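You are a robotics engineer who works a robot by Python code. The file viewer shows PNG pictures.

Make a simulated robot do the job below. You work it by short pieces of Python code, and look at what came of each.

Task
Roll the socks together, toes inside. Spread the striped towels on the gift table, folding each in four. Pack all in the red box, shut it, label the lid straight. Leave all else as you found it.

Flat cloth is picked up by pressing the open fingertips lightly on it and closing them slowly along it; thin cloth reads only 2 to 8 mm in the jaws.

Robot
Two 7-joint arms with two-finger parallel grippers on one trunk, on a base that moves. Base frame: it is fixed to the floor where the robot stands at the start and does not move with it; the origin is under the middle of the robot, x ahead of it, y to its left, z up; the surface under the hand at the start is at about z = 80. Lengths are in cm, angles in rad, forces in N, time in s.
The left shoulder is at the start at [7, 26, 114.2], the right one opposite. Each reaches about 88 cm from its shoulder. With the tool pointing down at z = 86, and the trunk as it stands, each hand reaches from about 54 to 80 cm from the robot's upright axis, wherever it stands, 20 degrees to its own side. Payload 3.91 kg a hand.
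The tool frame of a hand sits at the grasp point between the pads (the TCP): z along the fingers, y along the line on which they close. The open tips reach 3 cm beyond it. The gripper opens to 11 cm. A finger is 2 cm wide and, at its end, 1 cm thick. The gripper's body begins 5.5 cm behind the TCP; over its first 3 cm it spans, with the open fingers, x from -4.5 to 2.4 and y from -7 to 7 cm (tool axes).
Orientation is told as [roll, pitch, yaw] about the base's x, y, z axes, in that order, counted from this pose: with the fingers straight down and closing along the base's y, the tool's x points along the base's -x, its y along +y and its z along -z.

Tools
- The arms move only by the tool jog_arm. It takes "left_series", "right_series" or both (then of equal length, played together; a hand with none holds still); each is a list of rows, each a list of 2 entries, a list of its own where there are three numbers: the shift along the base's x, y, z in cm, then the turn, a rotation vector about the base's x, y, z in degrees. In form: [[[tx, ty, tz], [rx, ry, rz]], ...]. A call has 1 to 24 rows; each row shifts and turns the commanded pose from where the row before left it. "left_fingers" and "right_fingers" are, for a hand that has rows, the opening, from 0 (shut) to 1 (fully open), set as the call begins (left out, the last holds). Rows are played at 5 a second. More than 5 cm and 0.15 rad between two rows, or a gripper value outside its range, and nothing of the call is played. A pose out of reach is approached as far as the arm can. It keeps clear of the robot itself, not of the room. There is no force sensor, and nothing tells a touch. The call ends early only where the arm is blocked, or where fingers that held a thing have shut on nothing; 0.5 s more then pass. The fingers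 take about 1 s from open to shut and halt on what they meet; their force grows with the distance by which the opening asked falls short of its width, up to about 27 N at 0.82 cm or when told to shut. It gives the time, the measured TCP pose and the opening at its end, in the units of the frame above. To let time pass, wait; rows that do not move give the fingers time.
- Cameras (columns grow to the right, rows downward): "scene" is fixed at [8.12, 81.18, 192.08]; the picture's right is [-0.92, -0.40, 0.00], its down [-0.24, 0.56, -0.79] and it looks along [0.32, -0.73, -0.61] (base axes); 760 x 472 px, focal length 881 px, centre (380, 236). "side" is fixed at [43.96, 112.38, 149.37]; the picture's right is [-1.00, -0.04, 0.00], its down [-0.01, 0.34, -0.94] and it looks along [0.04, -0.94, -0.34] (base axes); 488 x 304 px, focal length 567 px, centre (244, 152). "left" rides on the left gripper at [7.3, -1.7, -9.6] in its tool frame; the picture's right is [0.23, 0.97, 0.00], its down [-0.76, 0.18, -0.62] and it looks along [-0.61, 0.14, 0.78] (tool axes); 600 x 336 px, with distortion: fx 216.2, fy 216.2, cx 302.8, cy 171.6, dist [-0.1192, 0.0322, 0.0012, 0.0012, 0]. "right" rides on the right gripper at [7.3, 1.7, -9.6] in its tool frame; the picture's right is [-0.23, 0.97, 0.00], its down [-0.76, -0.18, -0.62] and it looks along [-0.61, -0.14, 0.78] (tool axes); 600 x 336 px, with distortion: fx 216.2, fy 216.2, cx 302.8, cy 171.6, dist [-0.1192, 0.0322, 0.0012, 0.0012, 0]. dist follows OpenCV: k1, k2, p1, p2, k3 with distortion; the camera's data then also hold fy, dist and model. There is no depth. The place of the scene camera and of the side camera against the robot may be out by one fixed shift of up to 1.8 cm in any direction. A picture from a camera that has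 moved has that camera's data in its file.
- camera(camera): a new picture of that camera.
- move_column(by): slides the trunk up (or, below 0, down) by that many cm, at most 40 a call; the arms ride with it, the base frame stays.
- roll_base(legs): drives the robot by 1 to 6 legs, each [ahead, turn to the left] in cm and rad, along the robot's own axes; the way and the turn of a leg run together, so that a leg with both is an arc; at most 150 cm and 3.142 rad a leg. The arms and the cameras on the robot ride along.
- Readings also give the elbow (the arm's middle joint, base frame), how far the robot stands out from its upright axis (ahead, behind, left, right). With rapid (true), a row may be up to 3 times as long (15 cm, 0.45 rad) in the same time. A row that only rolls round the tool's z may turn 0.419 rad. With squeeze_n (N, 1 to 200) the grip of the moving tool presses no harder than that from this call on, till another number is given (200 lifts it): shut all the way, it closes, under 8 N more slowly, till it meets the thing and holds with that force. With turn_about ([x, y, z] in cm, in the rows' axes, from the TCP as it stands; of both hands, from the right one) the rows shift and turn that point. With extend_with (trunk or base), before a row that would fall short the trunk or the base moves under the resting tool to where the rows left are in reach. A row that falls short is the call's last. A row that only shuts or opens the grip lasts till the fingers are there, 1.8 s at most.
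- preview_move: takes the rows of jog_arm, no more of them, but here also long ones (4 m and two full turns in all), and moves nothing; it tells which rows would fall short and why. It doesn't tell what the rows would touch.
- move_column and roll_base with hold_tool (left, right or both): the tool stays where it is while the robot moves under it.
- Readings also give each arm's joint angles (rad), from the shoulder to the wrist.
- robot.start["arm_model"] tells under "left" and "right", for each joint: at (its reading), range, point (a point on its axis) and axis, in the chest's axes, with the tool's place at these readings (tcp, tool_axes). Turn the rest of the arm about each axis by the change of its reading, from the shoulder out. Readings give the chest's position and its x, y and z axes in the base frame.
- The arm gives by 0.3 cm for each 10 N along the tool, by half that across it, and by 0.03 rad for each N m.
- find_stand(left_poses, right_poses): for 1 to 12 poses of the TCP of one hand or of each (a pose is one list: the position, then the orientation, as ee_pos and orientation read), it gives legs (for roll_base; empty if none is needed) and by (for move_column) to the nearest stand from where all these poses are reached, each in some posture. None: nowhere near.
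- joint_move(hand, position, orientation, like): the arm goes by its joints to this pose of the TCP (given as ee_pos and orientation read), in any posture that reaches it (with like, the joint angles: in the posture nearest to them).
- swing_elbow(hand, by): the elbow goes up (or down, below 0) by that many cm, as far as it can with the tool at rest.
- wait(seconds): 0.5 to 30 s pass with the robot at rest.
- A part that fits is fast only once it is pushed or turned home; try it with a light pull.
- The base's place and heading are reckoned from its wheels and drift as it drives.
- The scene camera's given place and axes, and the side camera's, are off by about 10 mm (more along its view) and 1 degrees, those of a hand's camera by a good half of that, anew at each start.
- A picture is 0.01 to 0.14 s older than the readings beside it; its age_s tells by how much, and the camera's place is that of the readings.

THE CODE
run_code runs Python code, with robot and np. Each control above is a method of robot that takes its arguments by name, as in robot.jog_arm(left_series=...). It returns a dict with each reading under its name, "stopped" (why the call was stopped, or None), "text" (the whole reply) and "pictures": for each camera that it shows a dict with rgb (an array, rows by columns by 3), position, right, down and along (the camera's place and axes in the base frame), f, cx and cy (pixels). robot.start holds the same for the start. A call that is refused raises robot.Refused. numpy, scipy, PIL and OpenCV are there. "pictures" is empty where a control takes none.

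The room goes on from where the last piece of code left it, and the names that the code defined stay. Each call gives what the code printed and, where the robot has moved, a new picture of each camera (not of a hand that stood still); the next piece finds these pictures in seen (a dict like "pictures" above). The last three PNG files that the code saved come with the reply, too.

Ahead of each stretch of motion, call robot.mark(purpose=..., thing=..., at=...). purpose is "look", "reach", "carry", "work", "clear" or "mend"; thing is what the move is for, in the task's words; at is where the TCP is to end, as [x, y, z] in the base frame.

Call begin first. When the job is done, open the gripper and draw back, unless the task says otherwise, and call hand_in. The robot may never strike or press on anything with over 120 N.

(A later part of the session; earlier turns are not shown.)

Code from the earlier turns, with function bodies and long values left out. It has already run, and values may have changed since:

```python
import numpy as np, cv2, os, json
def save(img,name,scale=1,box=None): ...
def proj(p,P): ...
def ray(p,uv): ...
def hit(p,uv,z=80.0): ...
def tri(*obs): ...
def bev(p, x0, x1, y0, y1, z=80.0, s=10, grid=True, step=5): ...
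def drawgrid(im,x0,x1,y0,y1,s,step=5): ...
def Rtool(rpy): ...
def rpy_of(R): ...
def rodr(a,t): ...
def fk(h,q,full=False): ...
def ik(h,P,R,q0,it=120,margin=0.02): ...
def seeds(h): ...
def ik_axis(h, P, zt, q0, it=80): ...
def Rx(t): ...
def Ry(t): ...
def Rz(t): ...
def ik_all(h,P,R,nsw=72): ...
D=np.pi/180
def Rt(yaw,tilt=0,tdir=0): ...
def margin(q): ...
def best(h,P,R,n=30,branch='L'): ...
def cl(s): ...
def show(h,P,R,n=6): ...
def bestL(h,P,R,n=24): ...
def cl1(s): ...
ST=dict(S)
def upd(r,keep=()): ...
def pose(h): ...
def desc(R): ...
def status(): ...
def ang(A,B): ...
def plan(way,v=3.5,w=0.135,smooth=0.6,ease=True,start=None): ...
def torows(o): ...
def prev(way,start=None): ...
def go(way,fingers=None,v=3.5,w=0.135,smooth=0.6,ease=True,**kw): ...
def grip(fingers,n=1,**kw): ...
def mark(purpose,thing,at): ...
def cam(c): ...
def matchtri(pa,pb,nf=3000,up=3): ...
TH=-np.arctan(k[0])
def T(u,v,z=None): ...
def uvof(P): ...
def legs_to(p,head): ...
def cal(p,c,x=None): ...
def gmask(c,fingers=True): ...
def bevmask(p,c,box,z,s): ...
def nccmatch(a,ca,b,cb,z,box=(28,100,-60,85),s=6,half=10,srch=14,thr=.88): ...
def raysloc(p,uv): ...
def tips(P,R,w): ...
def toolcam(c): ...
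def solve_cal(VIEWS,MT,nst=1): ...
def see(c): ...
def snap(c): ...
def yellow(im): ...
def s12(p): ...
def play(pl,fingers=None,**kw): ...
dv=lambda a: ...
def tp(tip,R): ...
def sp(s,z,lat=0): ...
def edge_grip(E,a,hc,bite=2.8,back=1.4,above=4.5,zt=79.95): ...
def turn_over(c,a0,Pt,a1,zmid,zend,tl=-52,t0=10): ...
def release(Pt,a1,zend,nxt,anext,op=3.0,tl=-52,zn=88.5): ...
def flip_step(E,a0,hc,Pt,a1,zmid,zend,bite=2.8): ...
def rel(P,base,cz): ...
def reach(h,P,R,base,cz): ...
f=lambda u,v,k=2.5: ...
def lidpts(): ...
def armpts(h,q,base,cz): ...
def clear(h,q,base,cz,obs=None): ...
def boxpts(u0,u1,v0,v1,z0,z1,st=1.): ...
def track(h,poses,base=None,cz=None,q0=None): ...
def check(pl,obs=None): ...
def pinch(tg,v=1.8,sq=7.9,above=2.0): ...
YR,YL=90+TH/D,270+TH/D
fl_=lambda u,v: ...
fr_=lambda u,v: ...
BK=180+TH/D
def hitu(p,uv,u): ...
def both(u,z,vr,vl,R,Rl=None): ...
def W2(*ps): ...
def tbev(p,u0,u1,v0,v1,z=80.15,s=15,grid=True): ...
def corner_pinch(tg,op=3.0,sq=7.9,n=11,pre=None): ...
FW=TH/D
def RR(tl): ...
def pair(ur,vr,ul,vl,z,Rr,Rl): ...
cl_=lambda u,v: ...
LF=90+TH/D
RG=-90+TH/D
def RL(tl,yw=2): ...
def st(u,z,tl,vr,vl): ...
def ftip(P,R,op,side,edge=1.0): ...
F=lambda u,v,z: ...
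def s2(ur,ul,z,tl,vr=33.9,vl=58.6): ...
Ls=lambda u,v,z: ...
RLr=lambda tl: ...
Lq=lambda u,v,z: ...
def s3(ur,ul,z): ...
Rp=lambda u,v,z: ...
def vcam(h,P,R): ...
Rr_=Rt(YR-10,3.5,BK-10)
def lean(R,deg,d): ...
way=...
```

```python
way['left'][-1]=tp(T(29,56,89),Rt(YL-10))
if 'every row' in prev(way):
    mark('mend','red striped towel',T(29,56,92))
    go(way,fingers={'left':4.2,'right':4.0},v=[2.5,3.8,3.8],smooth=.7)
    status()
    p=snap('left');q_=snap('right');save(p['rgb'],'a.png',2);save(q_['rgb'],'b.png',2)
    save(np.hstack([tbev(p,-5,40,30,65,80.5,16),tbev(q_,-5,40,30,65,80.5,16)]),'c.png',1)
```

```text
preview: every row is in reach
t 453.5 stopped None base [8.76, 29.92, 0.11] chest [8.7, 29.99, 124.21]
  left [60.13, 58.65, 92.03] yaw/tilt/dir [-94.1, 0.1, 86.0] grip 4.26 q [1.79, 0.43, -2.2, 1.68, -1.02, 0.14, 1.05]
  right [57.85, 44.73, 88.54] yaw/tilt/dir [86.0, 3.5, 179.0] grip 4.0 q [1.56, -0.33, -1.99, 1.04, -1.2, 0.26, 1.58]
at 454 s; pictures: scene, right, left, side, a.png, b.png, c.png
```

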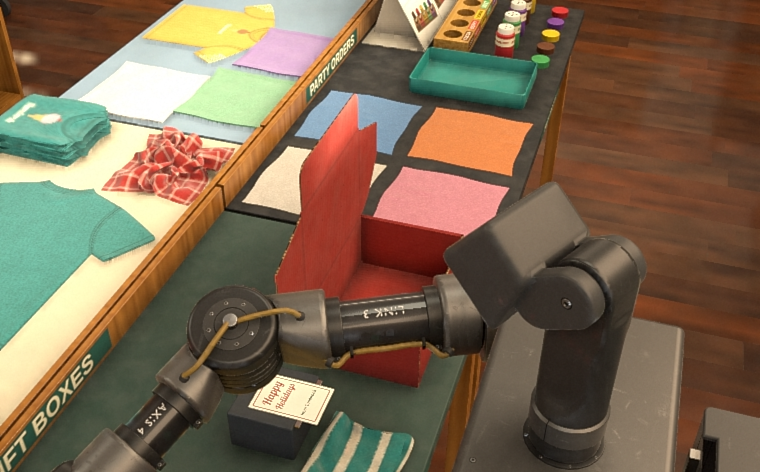

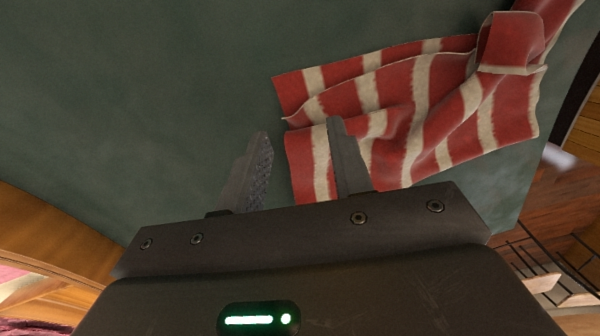

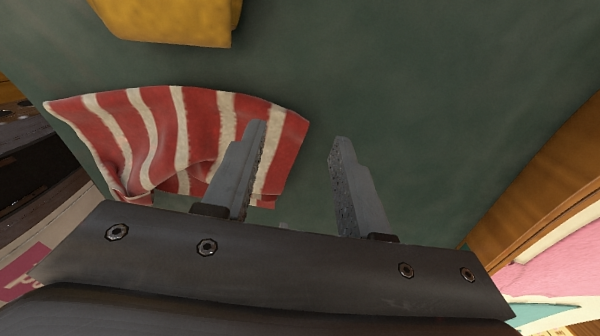

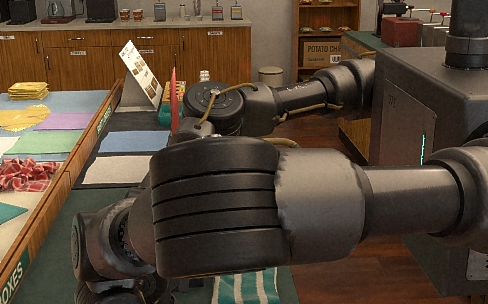

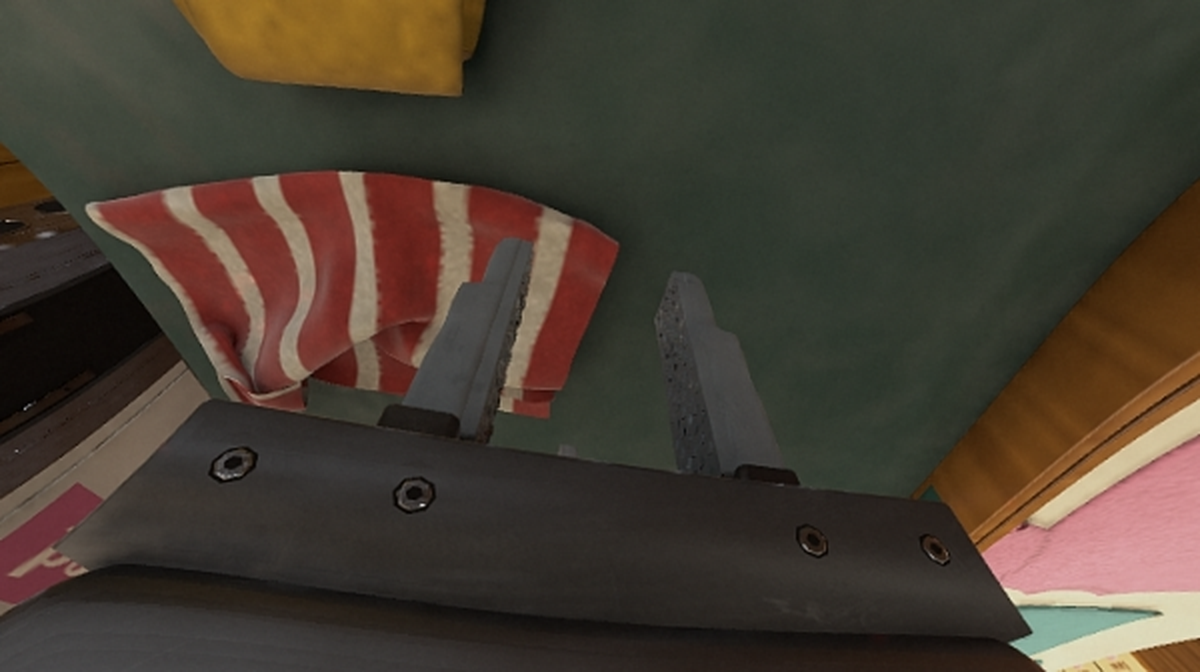

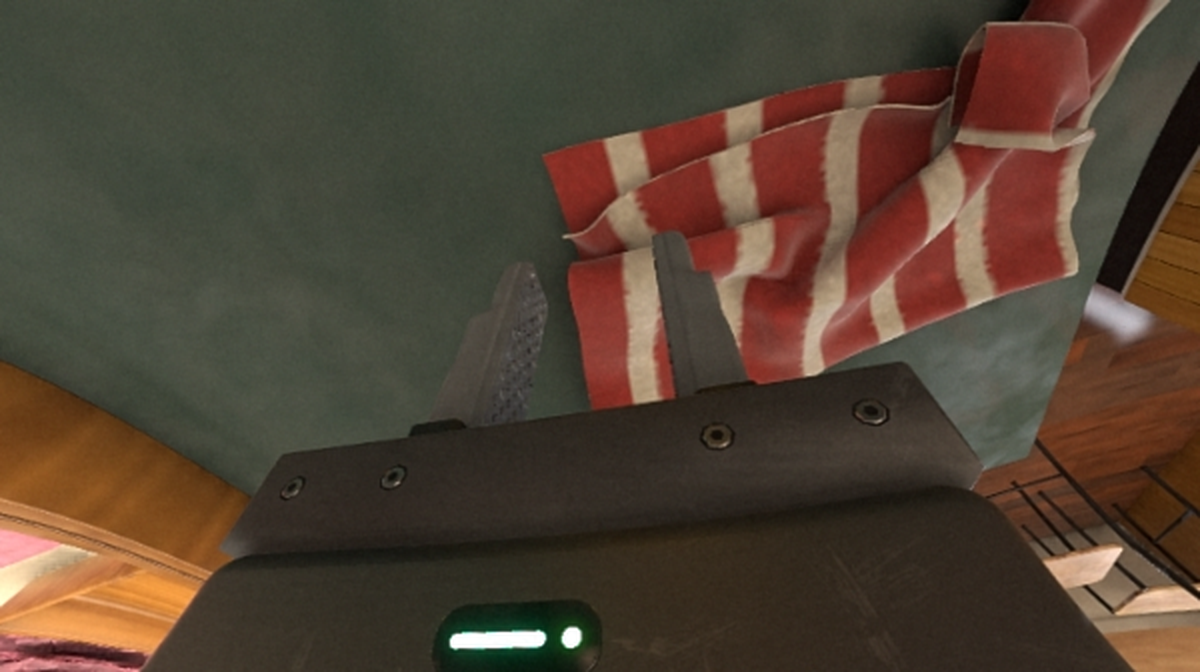

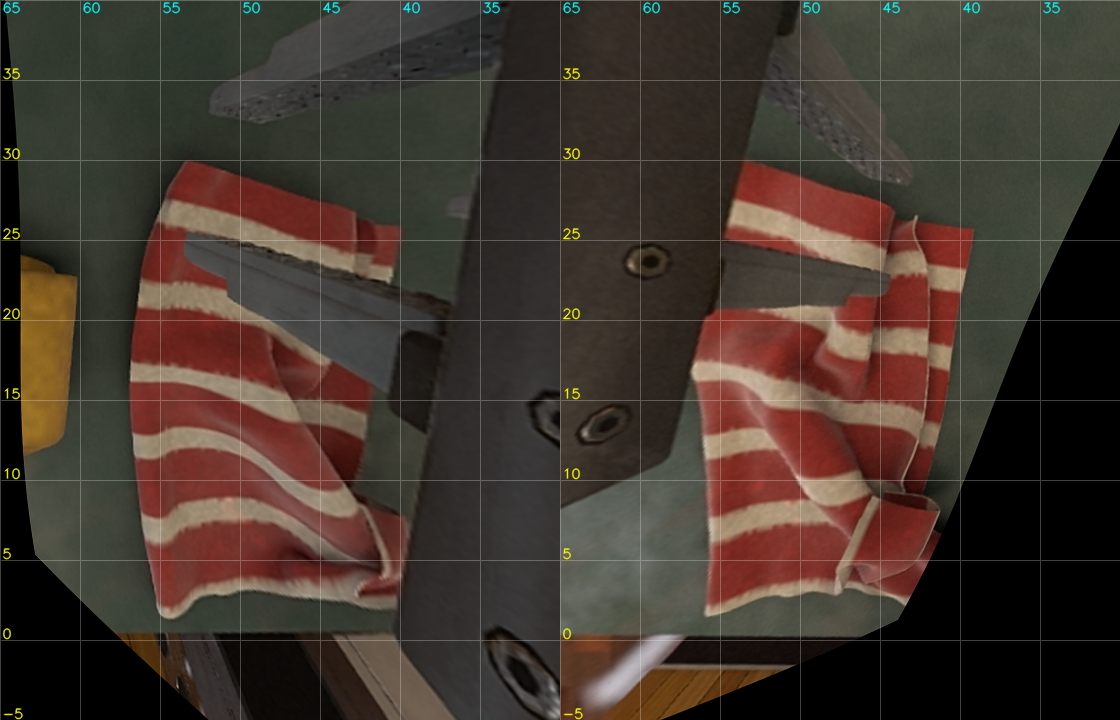

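```python
n_=dv(np.degrees(TH)-10)[:2]
mark('mend','red striped towel',T(23.2,42.7,83))
corner_pinch({'right':(T(25.1,42.4),Rr_,80.0,-2*n_)},op=4.0)
grip({'right':0},squeeze_n=20);print(ST['right_grip_width'])
q_=snap('right');save(q_['rgb'],'b.png',2)
```

```text
press {'right': [-0.06, 0.06, 0.14]}
grip {'right': 0.75} press {'right': [-0.11, -0.01, 0.18]} dt 2.6999999999999886
0.38
at 458 s; pictures: scene, right, side, a.png, b.png
```

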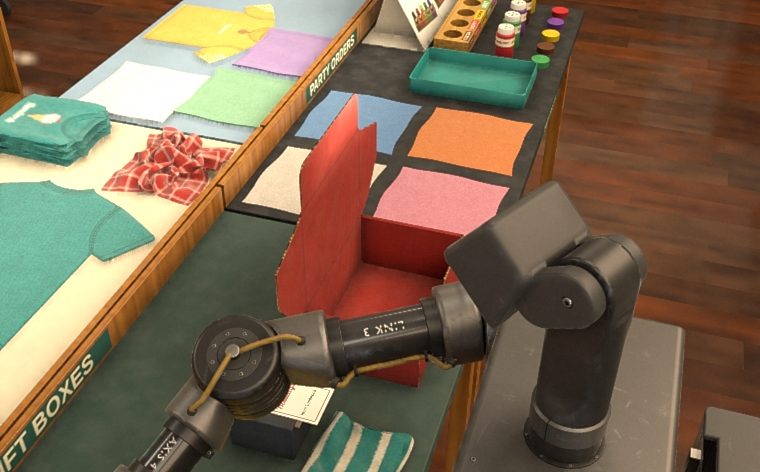

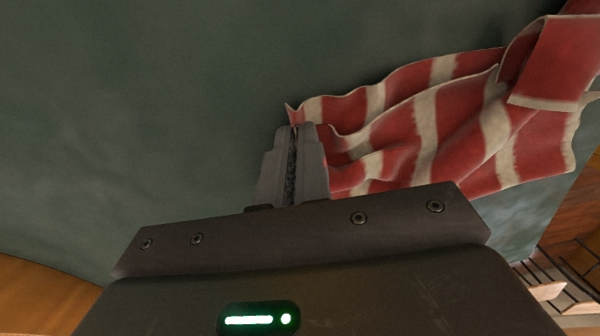

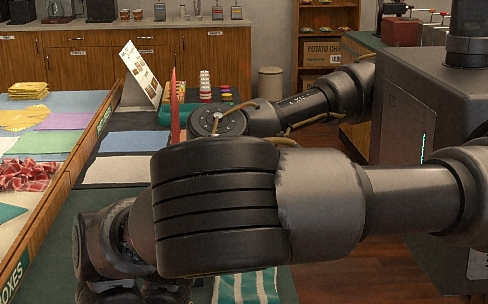

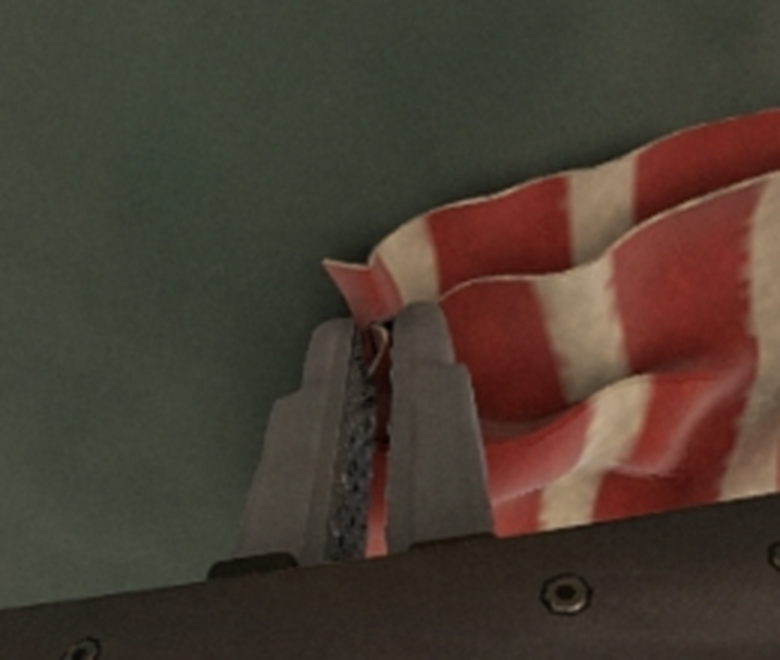

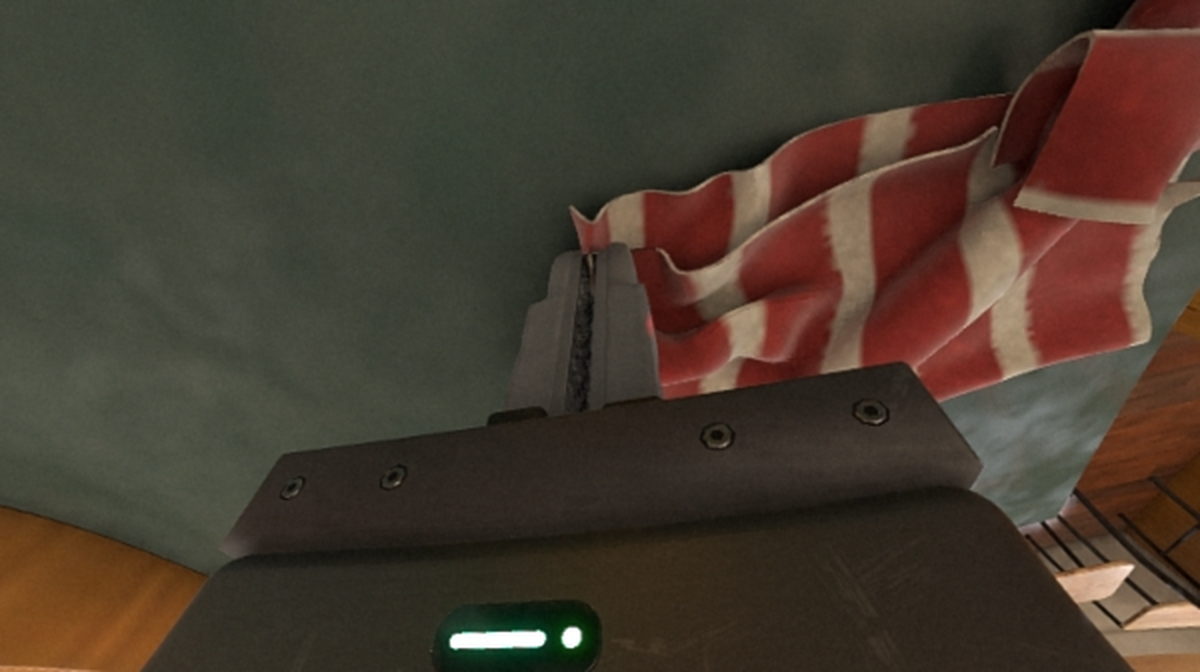

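```python
Rl_=Rt(YL-15,3.5,BK-15)
way={'right':[tp(T(23,42,81.5),Rr_),tp(T(22.3,37.3,82),Rt(YR-10))],'left':[tp(T(28.8,55,88),Rt(YL-12)),tp(T(28.3,52.6,85.5),Rl_)]}
if 'every row' in prev(way):
    go(way,fingers={'right':0,'left':4.2},v=[1.5,2.0],smooth=.6)
    status()
    p=snap('left');q_=snap('right');save(p['rgb'],'a.png',2);save(q_['rgb'],'b.png',2)
    save(np.hstack([tbev(p,-5,40,30,65,80.5,16),tbev(q_,-5,40,30,65,80.5,16)]),'c.png',1)
```

```text
preview: every row is in reach
t 459.3 stopped None base [8.76, 29.92, 0.11] chest [8.72, 29.98, 124.28]
  left [59.97, 55.11, 88.54] yaw/tilt/dir [-98.9, 3.6, 169.0] grip 4.26 q [1.71, 0.32, -2.2, 1.58, -1.02, 0.18, 0.99]
  right [55.4, 39.43, 85.08] yaw/tilt/dir [85.9, 0.0, 0.0] grip 0.32 q [1.52, -0.17, -1.98, 1.38, -1.16, 0.02, 1.74]
at 460 s; pictures: scene, right, left, side, a.png, b.png, c.png
```

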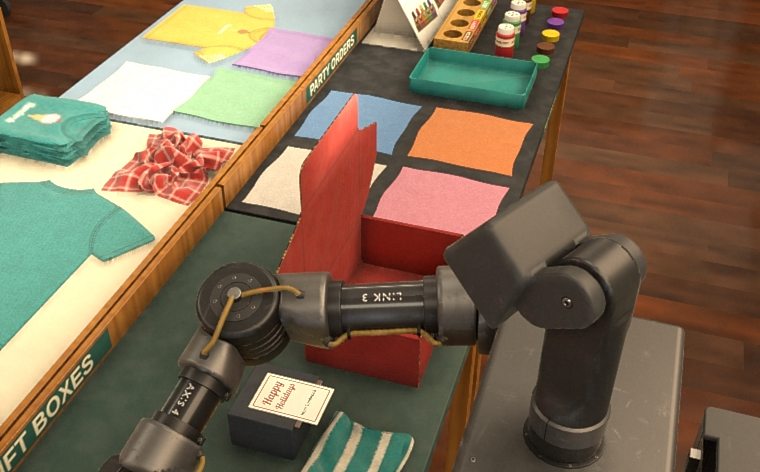

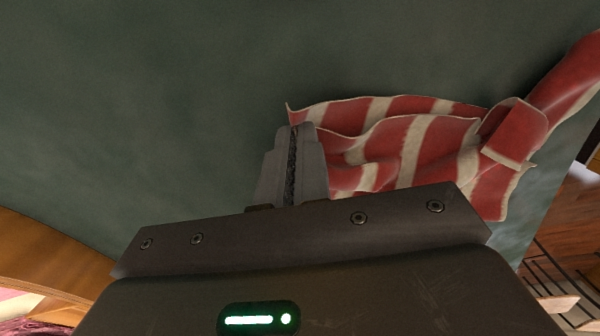

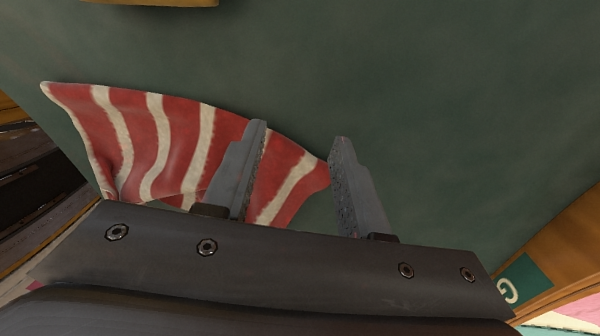

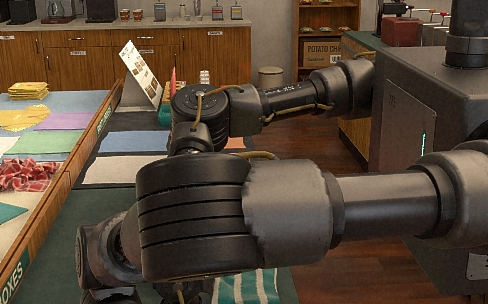

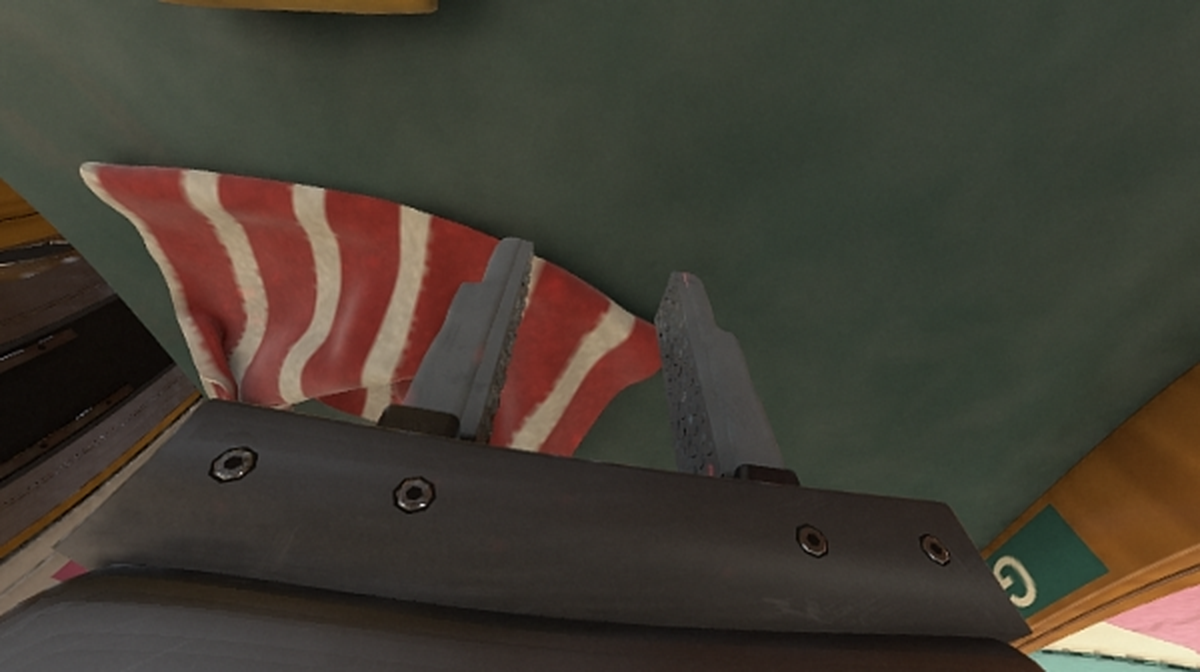

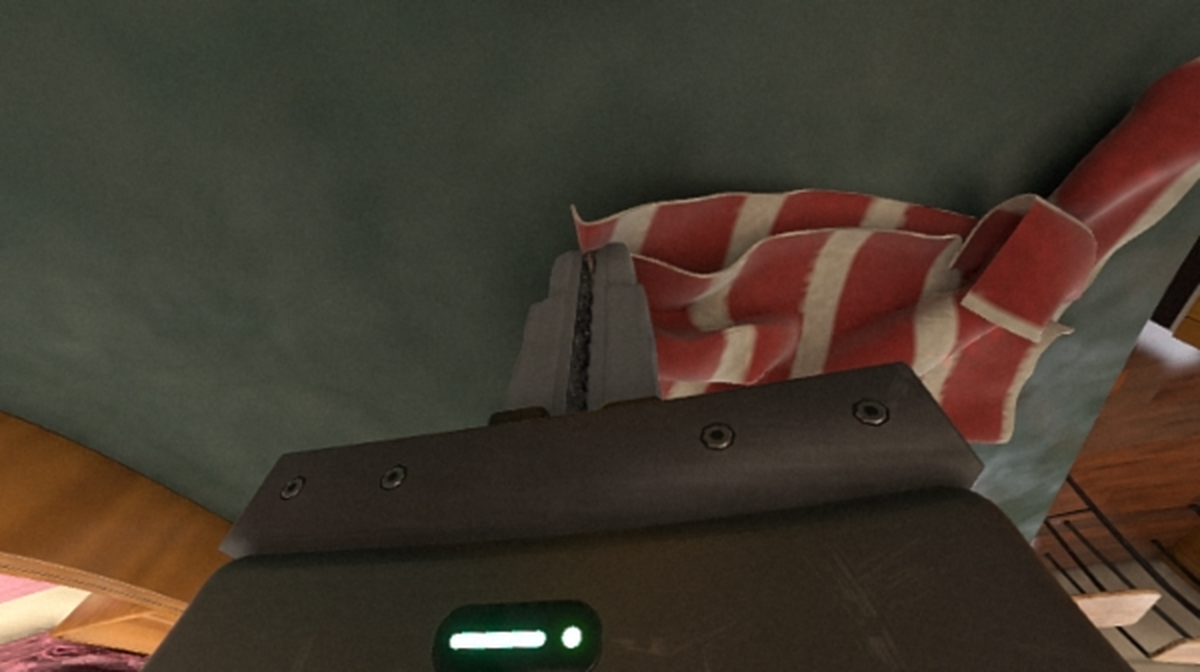

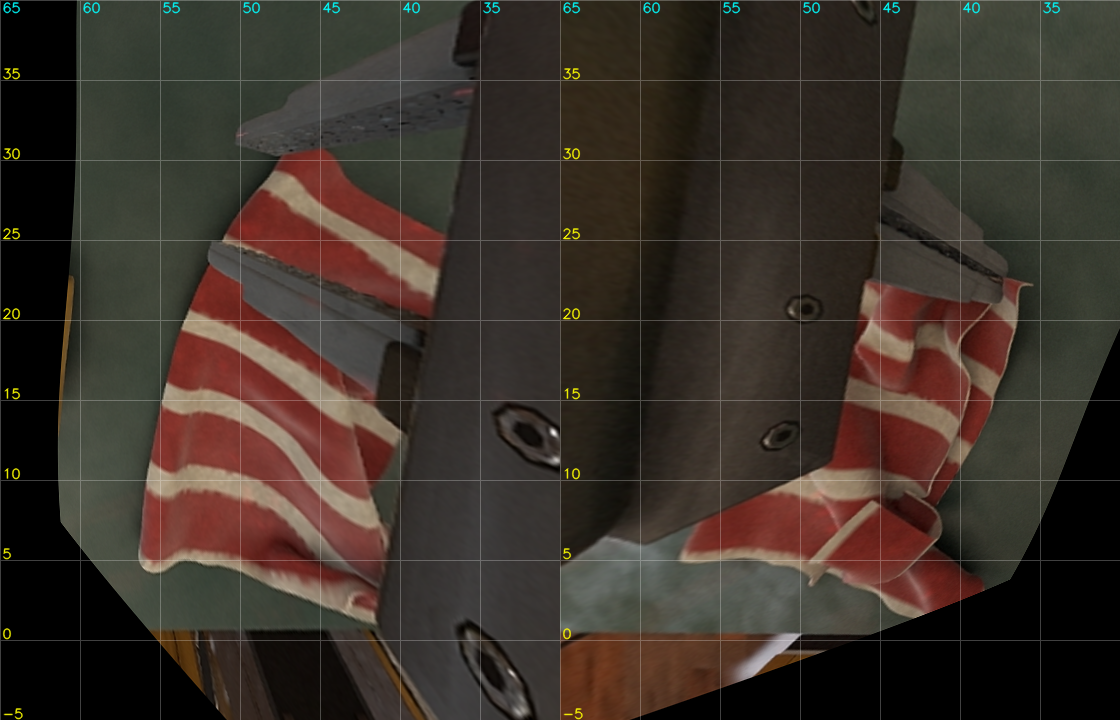

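```python
pA=p
Rr2=Rt(YR-22,24,LF-22);Rl_=Rt(YL-33,3.5,BK-33)
way={'right':[tp(T(22.3,37.3,82),Rr2)],'left':[tp(T(28.6,48.6,85),Rl_)]}
w2={'right':way['right']*2,'left':way['left']+[tp(T(29,46.5,80),Rl_)]}
if 'every row' in prev(w2):
    go(way,fingers={'right':0,'left':4.2},v=2.5,smooth=.6)
    status()
    p=snap('left');q_=snap('right');save(p['rgb'],'a.png',2);save(q_['rgb'],'b.png',2)
    save(np.hstack([tbev(p,-5,40,30,65,80.5,16),tbev(q_,-5,40,30,65,80.5,16)]),'c.png',1)
```

```text
preview: every row is in reach
t 461.0 stopped None base [8.76, 29.92, 0.11] chest [8.72, 30.03, 124.2]
  left [60.65, 51.16, 87.93] yaw/tilt/dir [-117.1, 3.7, 155.0] grip 4.26 q [1.72, 0.2, -2.25, 1.54, -0.98, 0.21, 0.76]
  right [55.09, 38.26, 84.8] yaw/tilt/dir [74.0, 23.9, 74.0] grip 0.32 q [1.41, 0.15, -1.91, 1.74, -0.83, -0.35, 1.84]
at 461 s; pictures: scene, right, left, side, a.png, b.png, c.png
```

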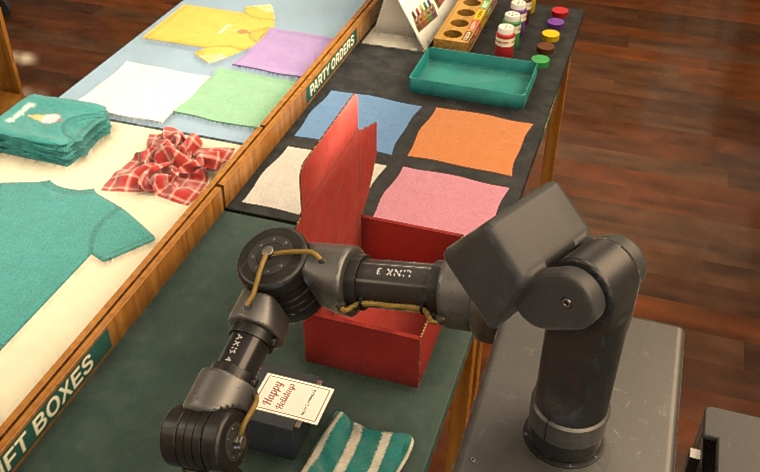

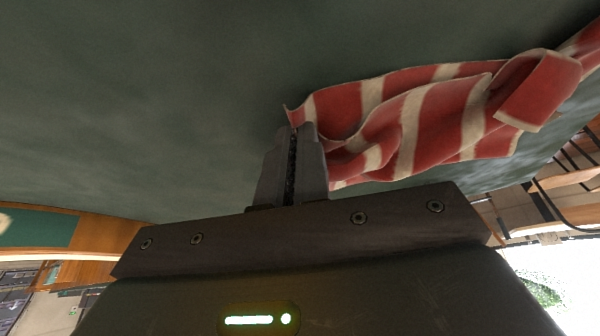

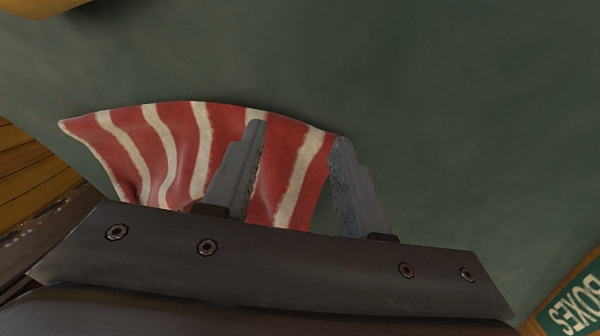

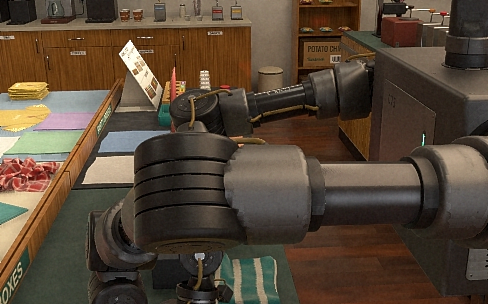

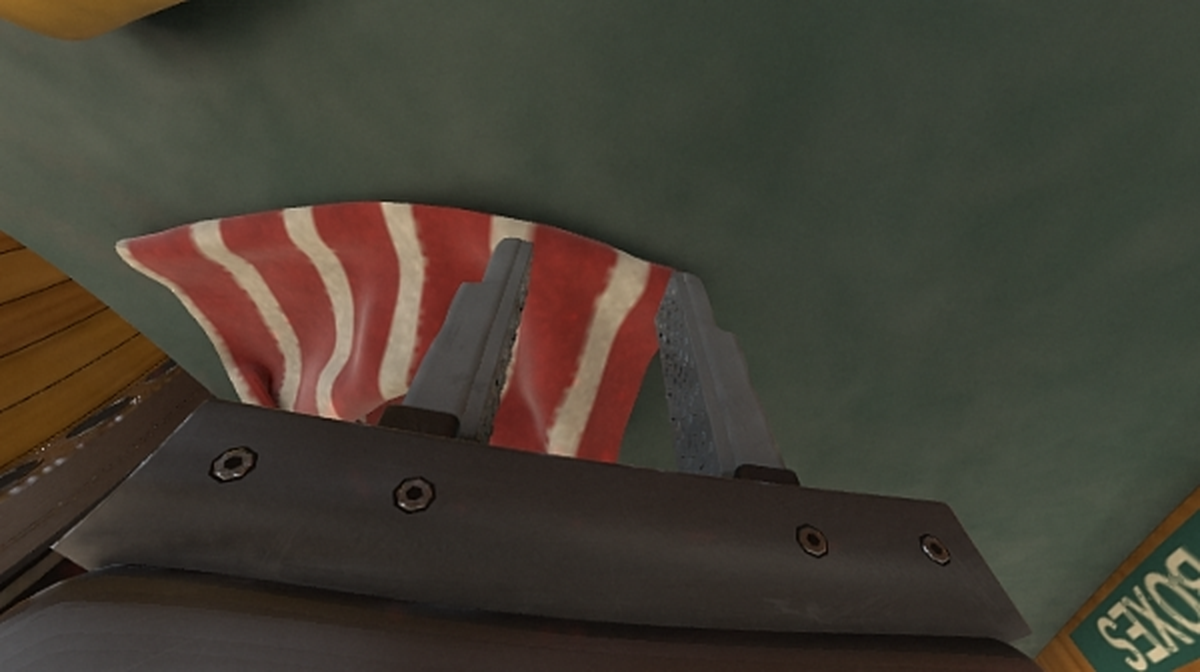

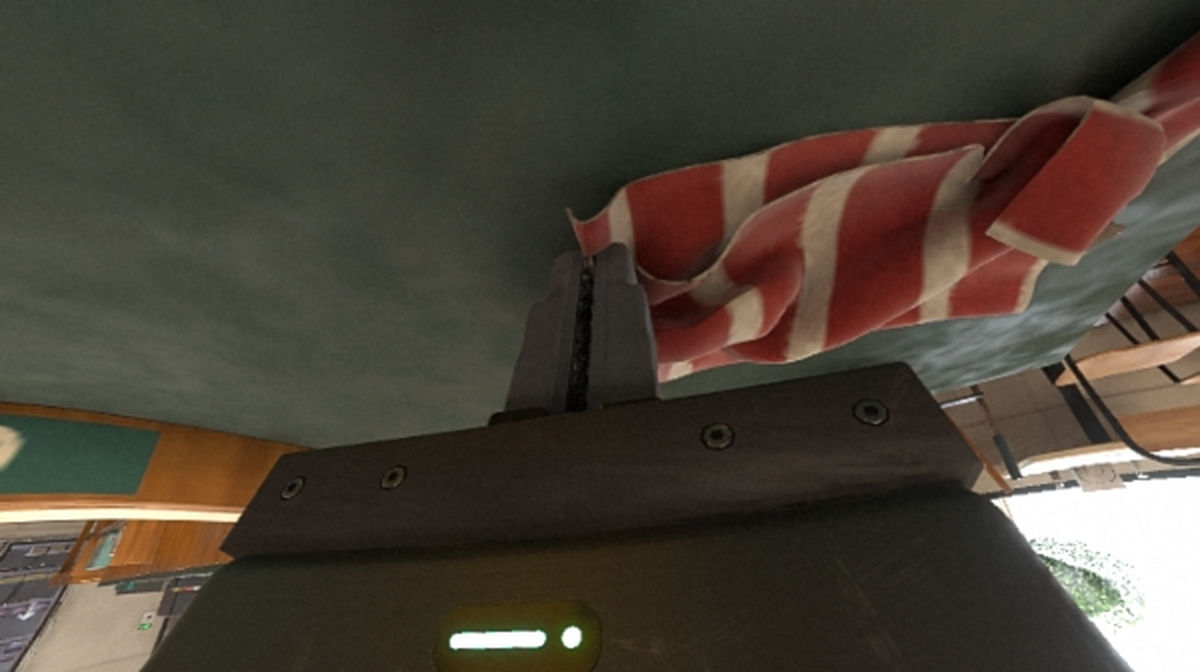

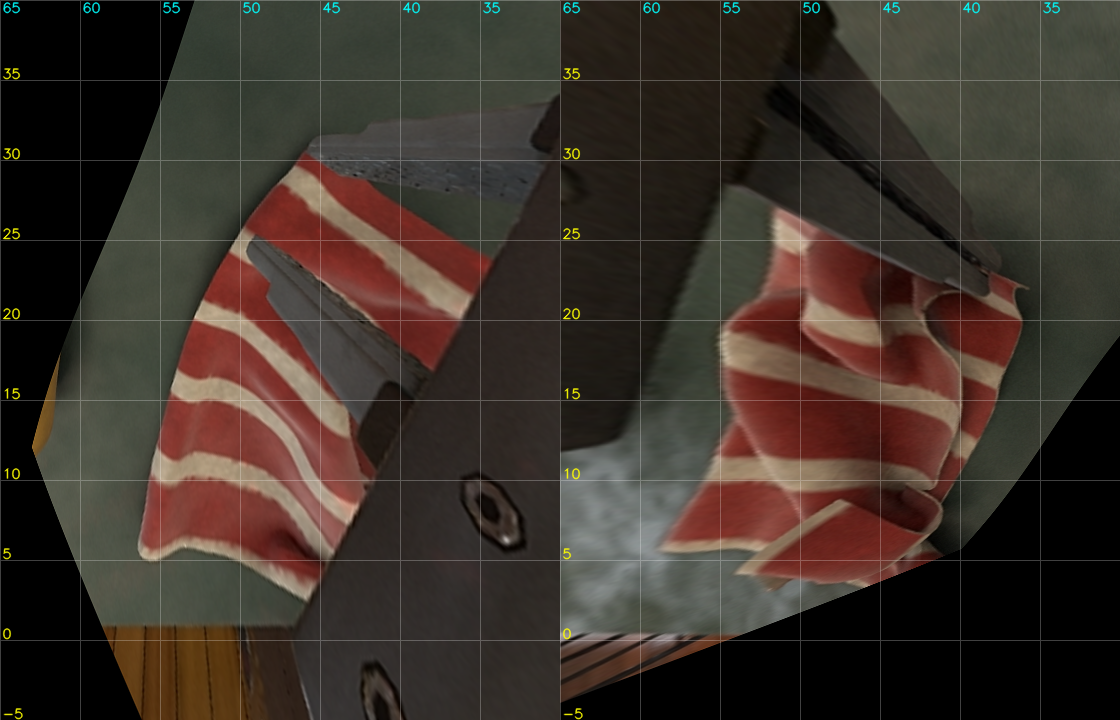

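```python
Rl_=Rt(YL-35,3.5,BK-35);n_=dv(np.degrees(TH)-35)[:2]
if 'every row' in prev({'left':[tp(T(29.65,44.4,82.2),Rl_),tp(T(29.65,44.4,80),Rl_),tp(T(28,45.5,80),Rl_)]}):
    mark('mend','red striped towel',T(28,45.5,83))
    corner_pinch({'left':(T(29.65,44.4),Rl_,80.0,-2.1*n_)},op=4.3)
    grip({'left':0},squeeze_n=20);print(ST['left_grip_width'])
    p=snap('left');save(p['rgb'],'b.png',2)
```

```text
preview: every row is in reach
press {'left': [-0.1, -0.06, 0.19]}
grip {'left': 0.55} press {'left': [-0.19, -0.19, 0.19]} dt 2.6999999999999886
0.32
at 465 s; pictures: scene, left, side, a.png, b.png
```

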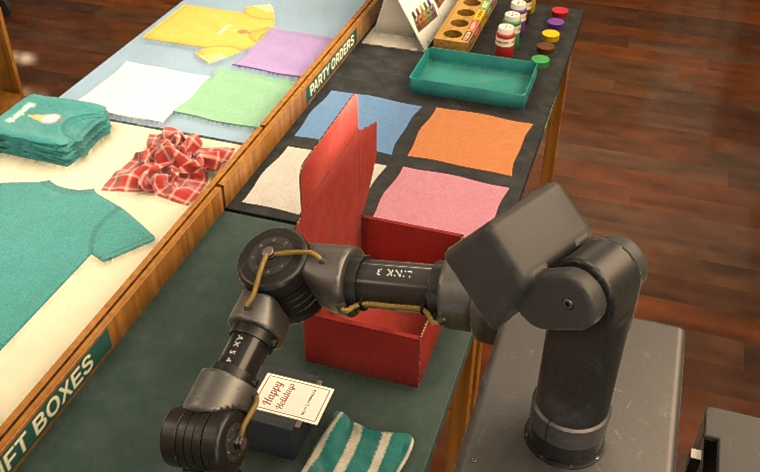

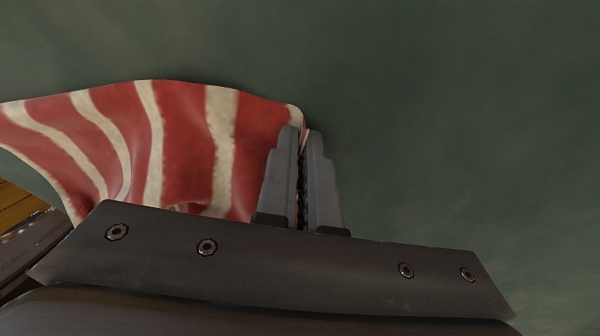

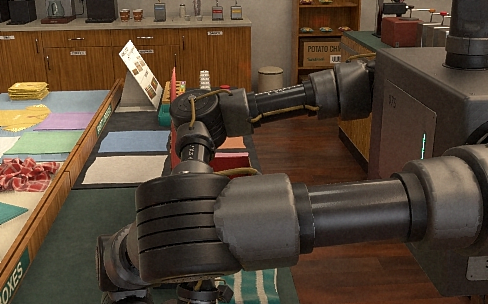

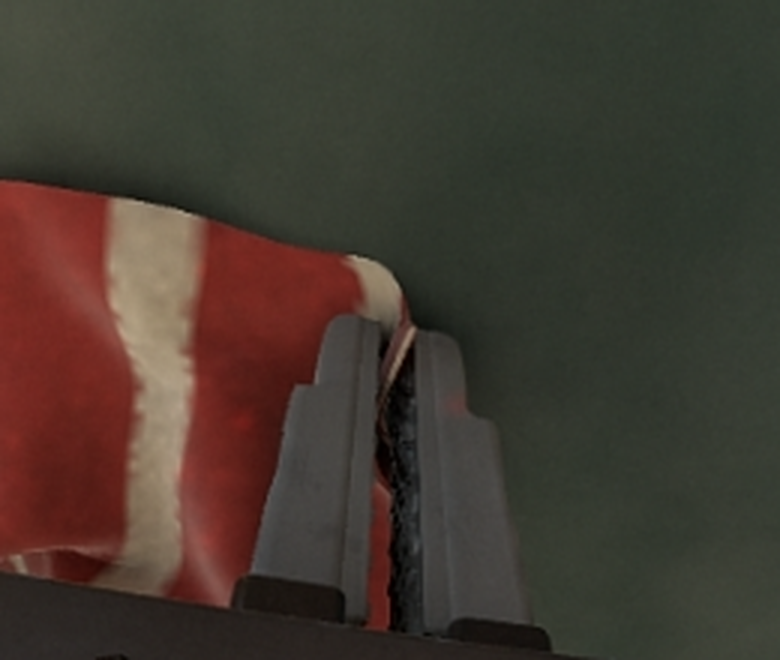

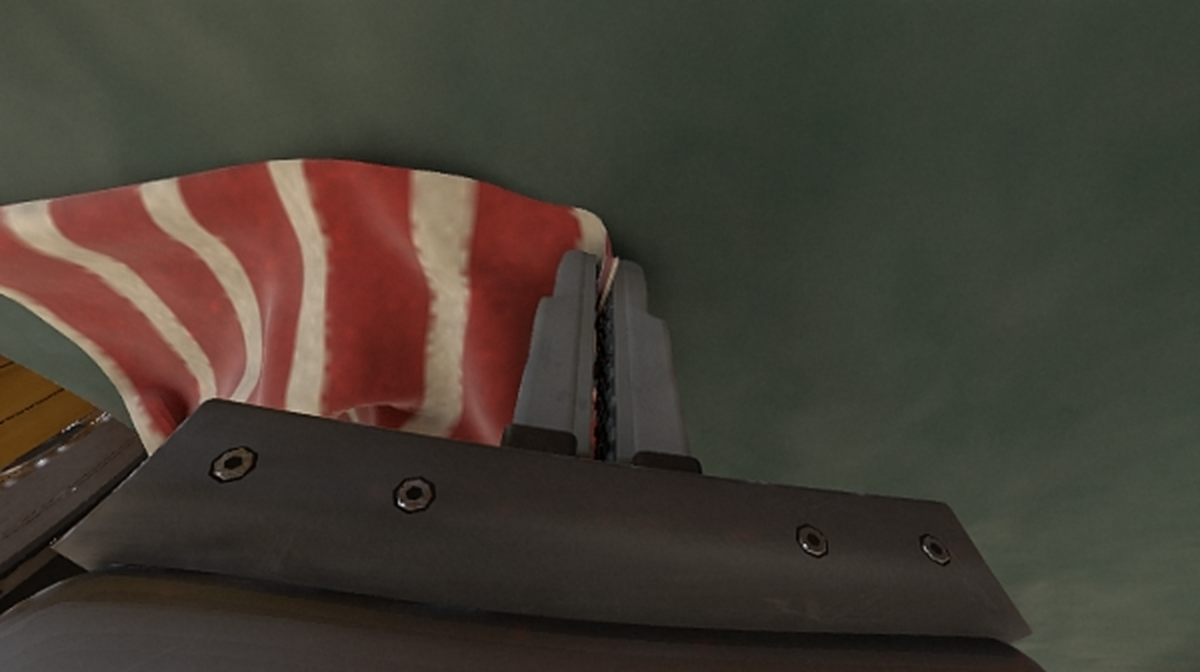

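```python
VR,VL=37.2,50.8
way={'right':[tp(T(23,37.2,84),Rt(YR-14,14,LF-14)),tp(T(21,VR,91),Rt(YR,4,LF)),tp(T(13,VR,102),Rt(YR)),tp(T(9,VR,107.8),Rt(YR))],
     'left':[tp(T(26.3,49,84),Rt(YL-18)),tp(T(21,VL,91),Rt(YL)),tp(T(13,VL,102),Rt(YL)),tp(T(9,VL,107.8),Rt(YL))]}
if 'every row' in prev(way):
    mark('mend','red striped towel',T(9,VL,110.8))
    go(way,fingers={'right':0,'left':0},v=[2.0,2.8,3.2,3.0],smooth=.8,squeeze_n=20)
    status()
    p=snap('left');q_=snap('right');save(p['rgb'],'a.png',2);save(q_['rgb'],'b.png',2)
```

```text
preview: every row is in reach
t 468.7 stopped None base [8.76, 29.92, 0.11] chest [8.68, 30.0, 124.21]
  left [40.65, 51.3, 110.8] yaw/tilt/dir [-84.0, 0.1, -174.0] grip 0.29 q [2.22, 0.48, -1.82, 2.51, -1.14, 0.39, 2.04]
  right [42.18, 38.01, 110.84] yaw/tilt/dir [95.9, 0.3, -62.0] grip 0.32 q [2.12, -0.11, -1.64, 2.02, -1.2, 0.43, 2.2]
at 470 s; pictures: scene, right, left, side, a.png, b.png
```

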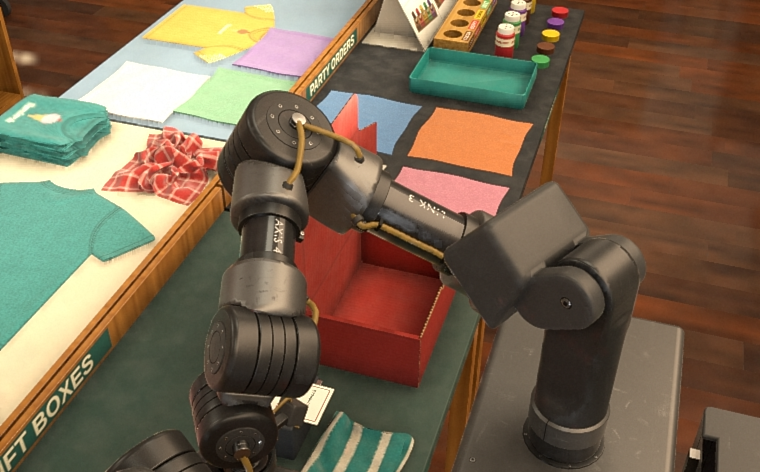

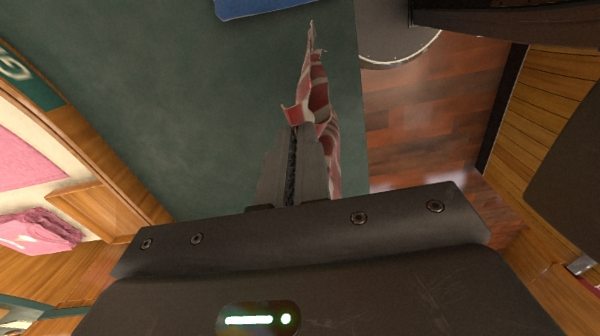

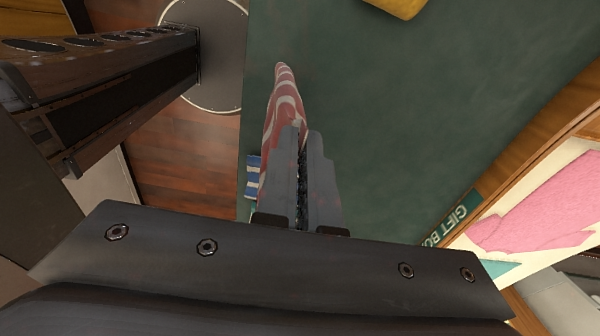

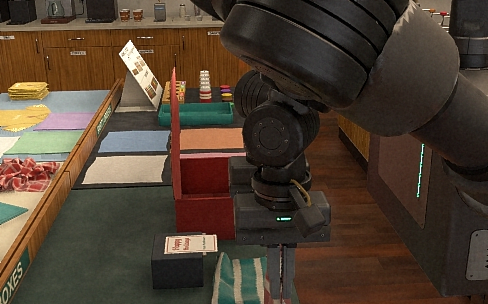

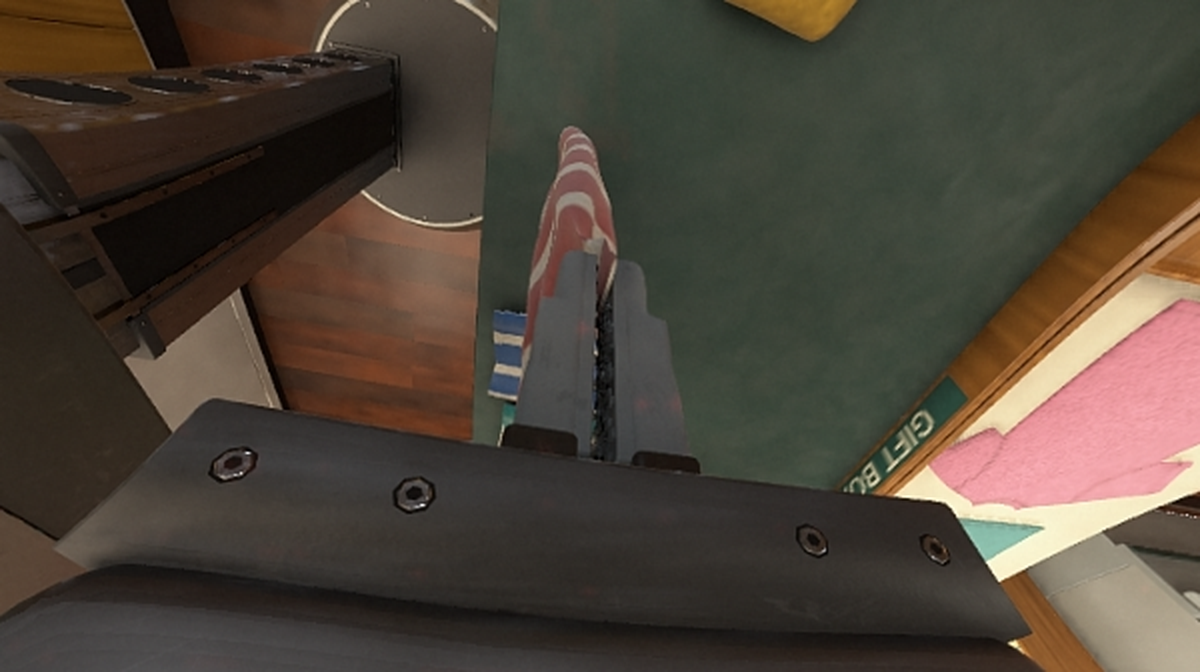

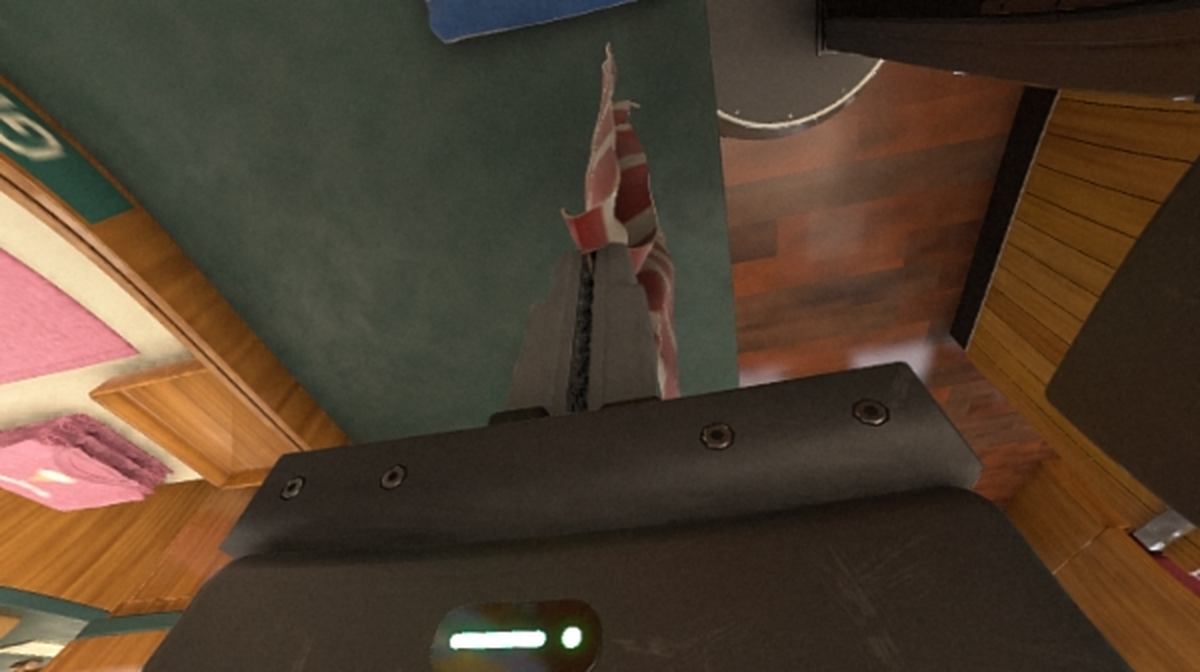

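```python
save(q_['rgb'],'a.png',6,(255,10,375,210));save(p['rgb'],'b.png',6,(235,50,335,215))
for nm,c,uv in [('lower',q_,(304.3,21.5)),('upper',q_,(319,52.5)),('upper2',q_,(309,51)),('tube',p,(285,63))]:
    print(nm,[uvof(hit(c,uv,z)).round(1).tolist() for z in (82,83,84)])
print(uvof(q_['position']),uvof(p['position']))
```

```text
lower [[7.3, 31.7, 82.0], [7.3, 31.7, 83.0], [7.2, 31.7, 84.0]]
upper [[6.0, 36.7, 82.0], [6.0, 36.5, 83.0], [6.0, 36.4, 84.0]]
upper2 [[7.5, 36.1, 82.0], [7.5, 36.0, 83.0], [7.5, 35.8, 84.0]]
tube [[6.3, 49.8, 82.0], [6.4, 50.0, 83.0], [6.4, 50.2, 84.0]]
[  6.56835622  30.38077744 121.02048883] [  7.58052523  57.62153874 119.7999868 ]
at 470 s; pictures: a.png, b.png
```

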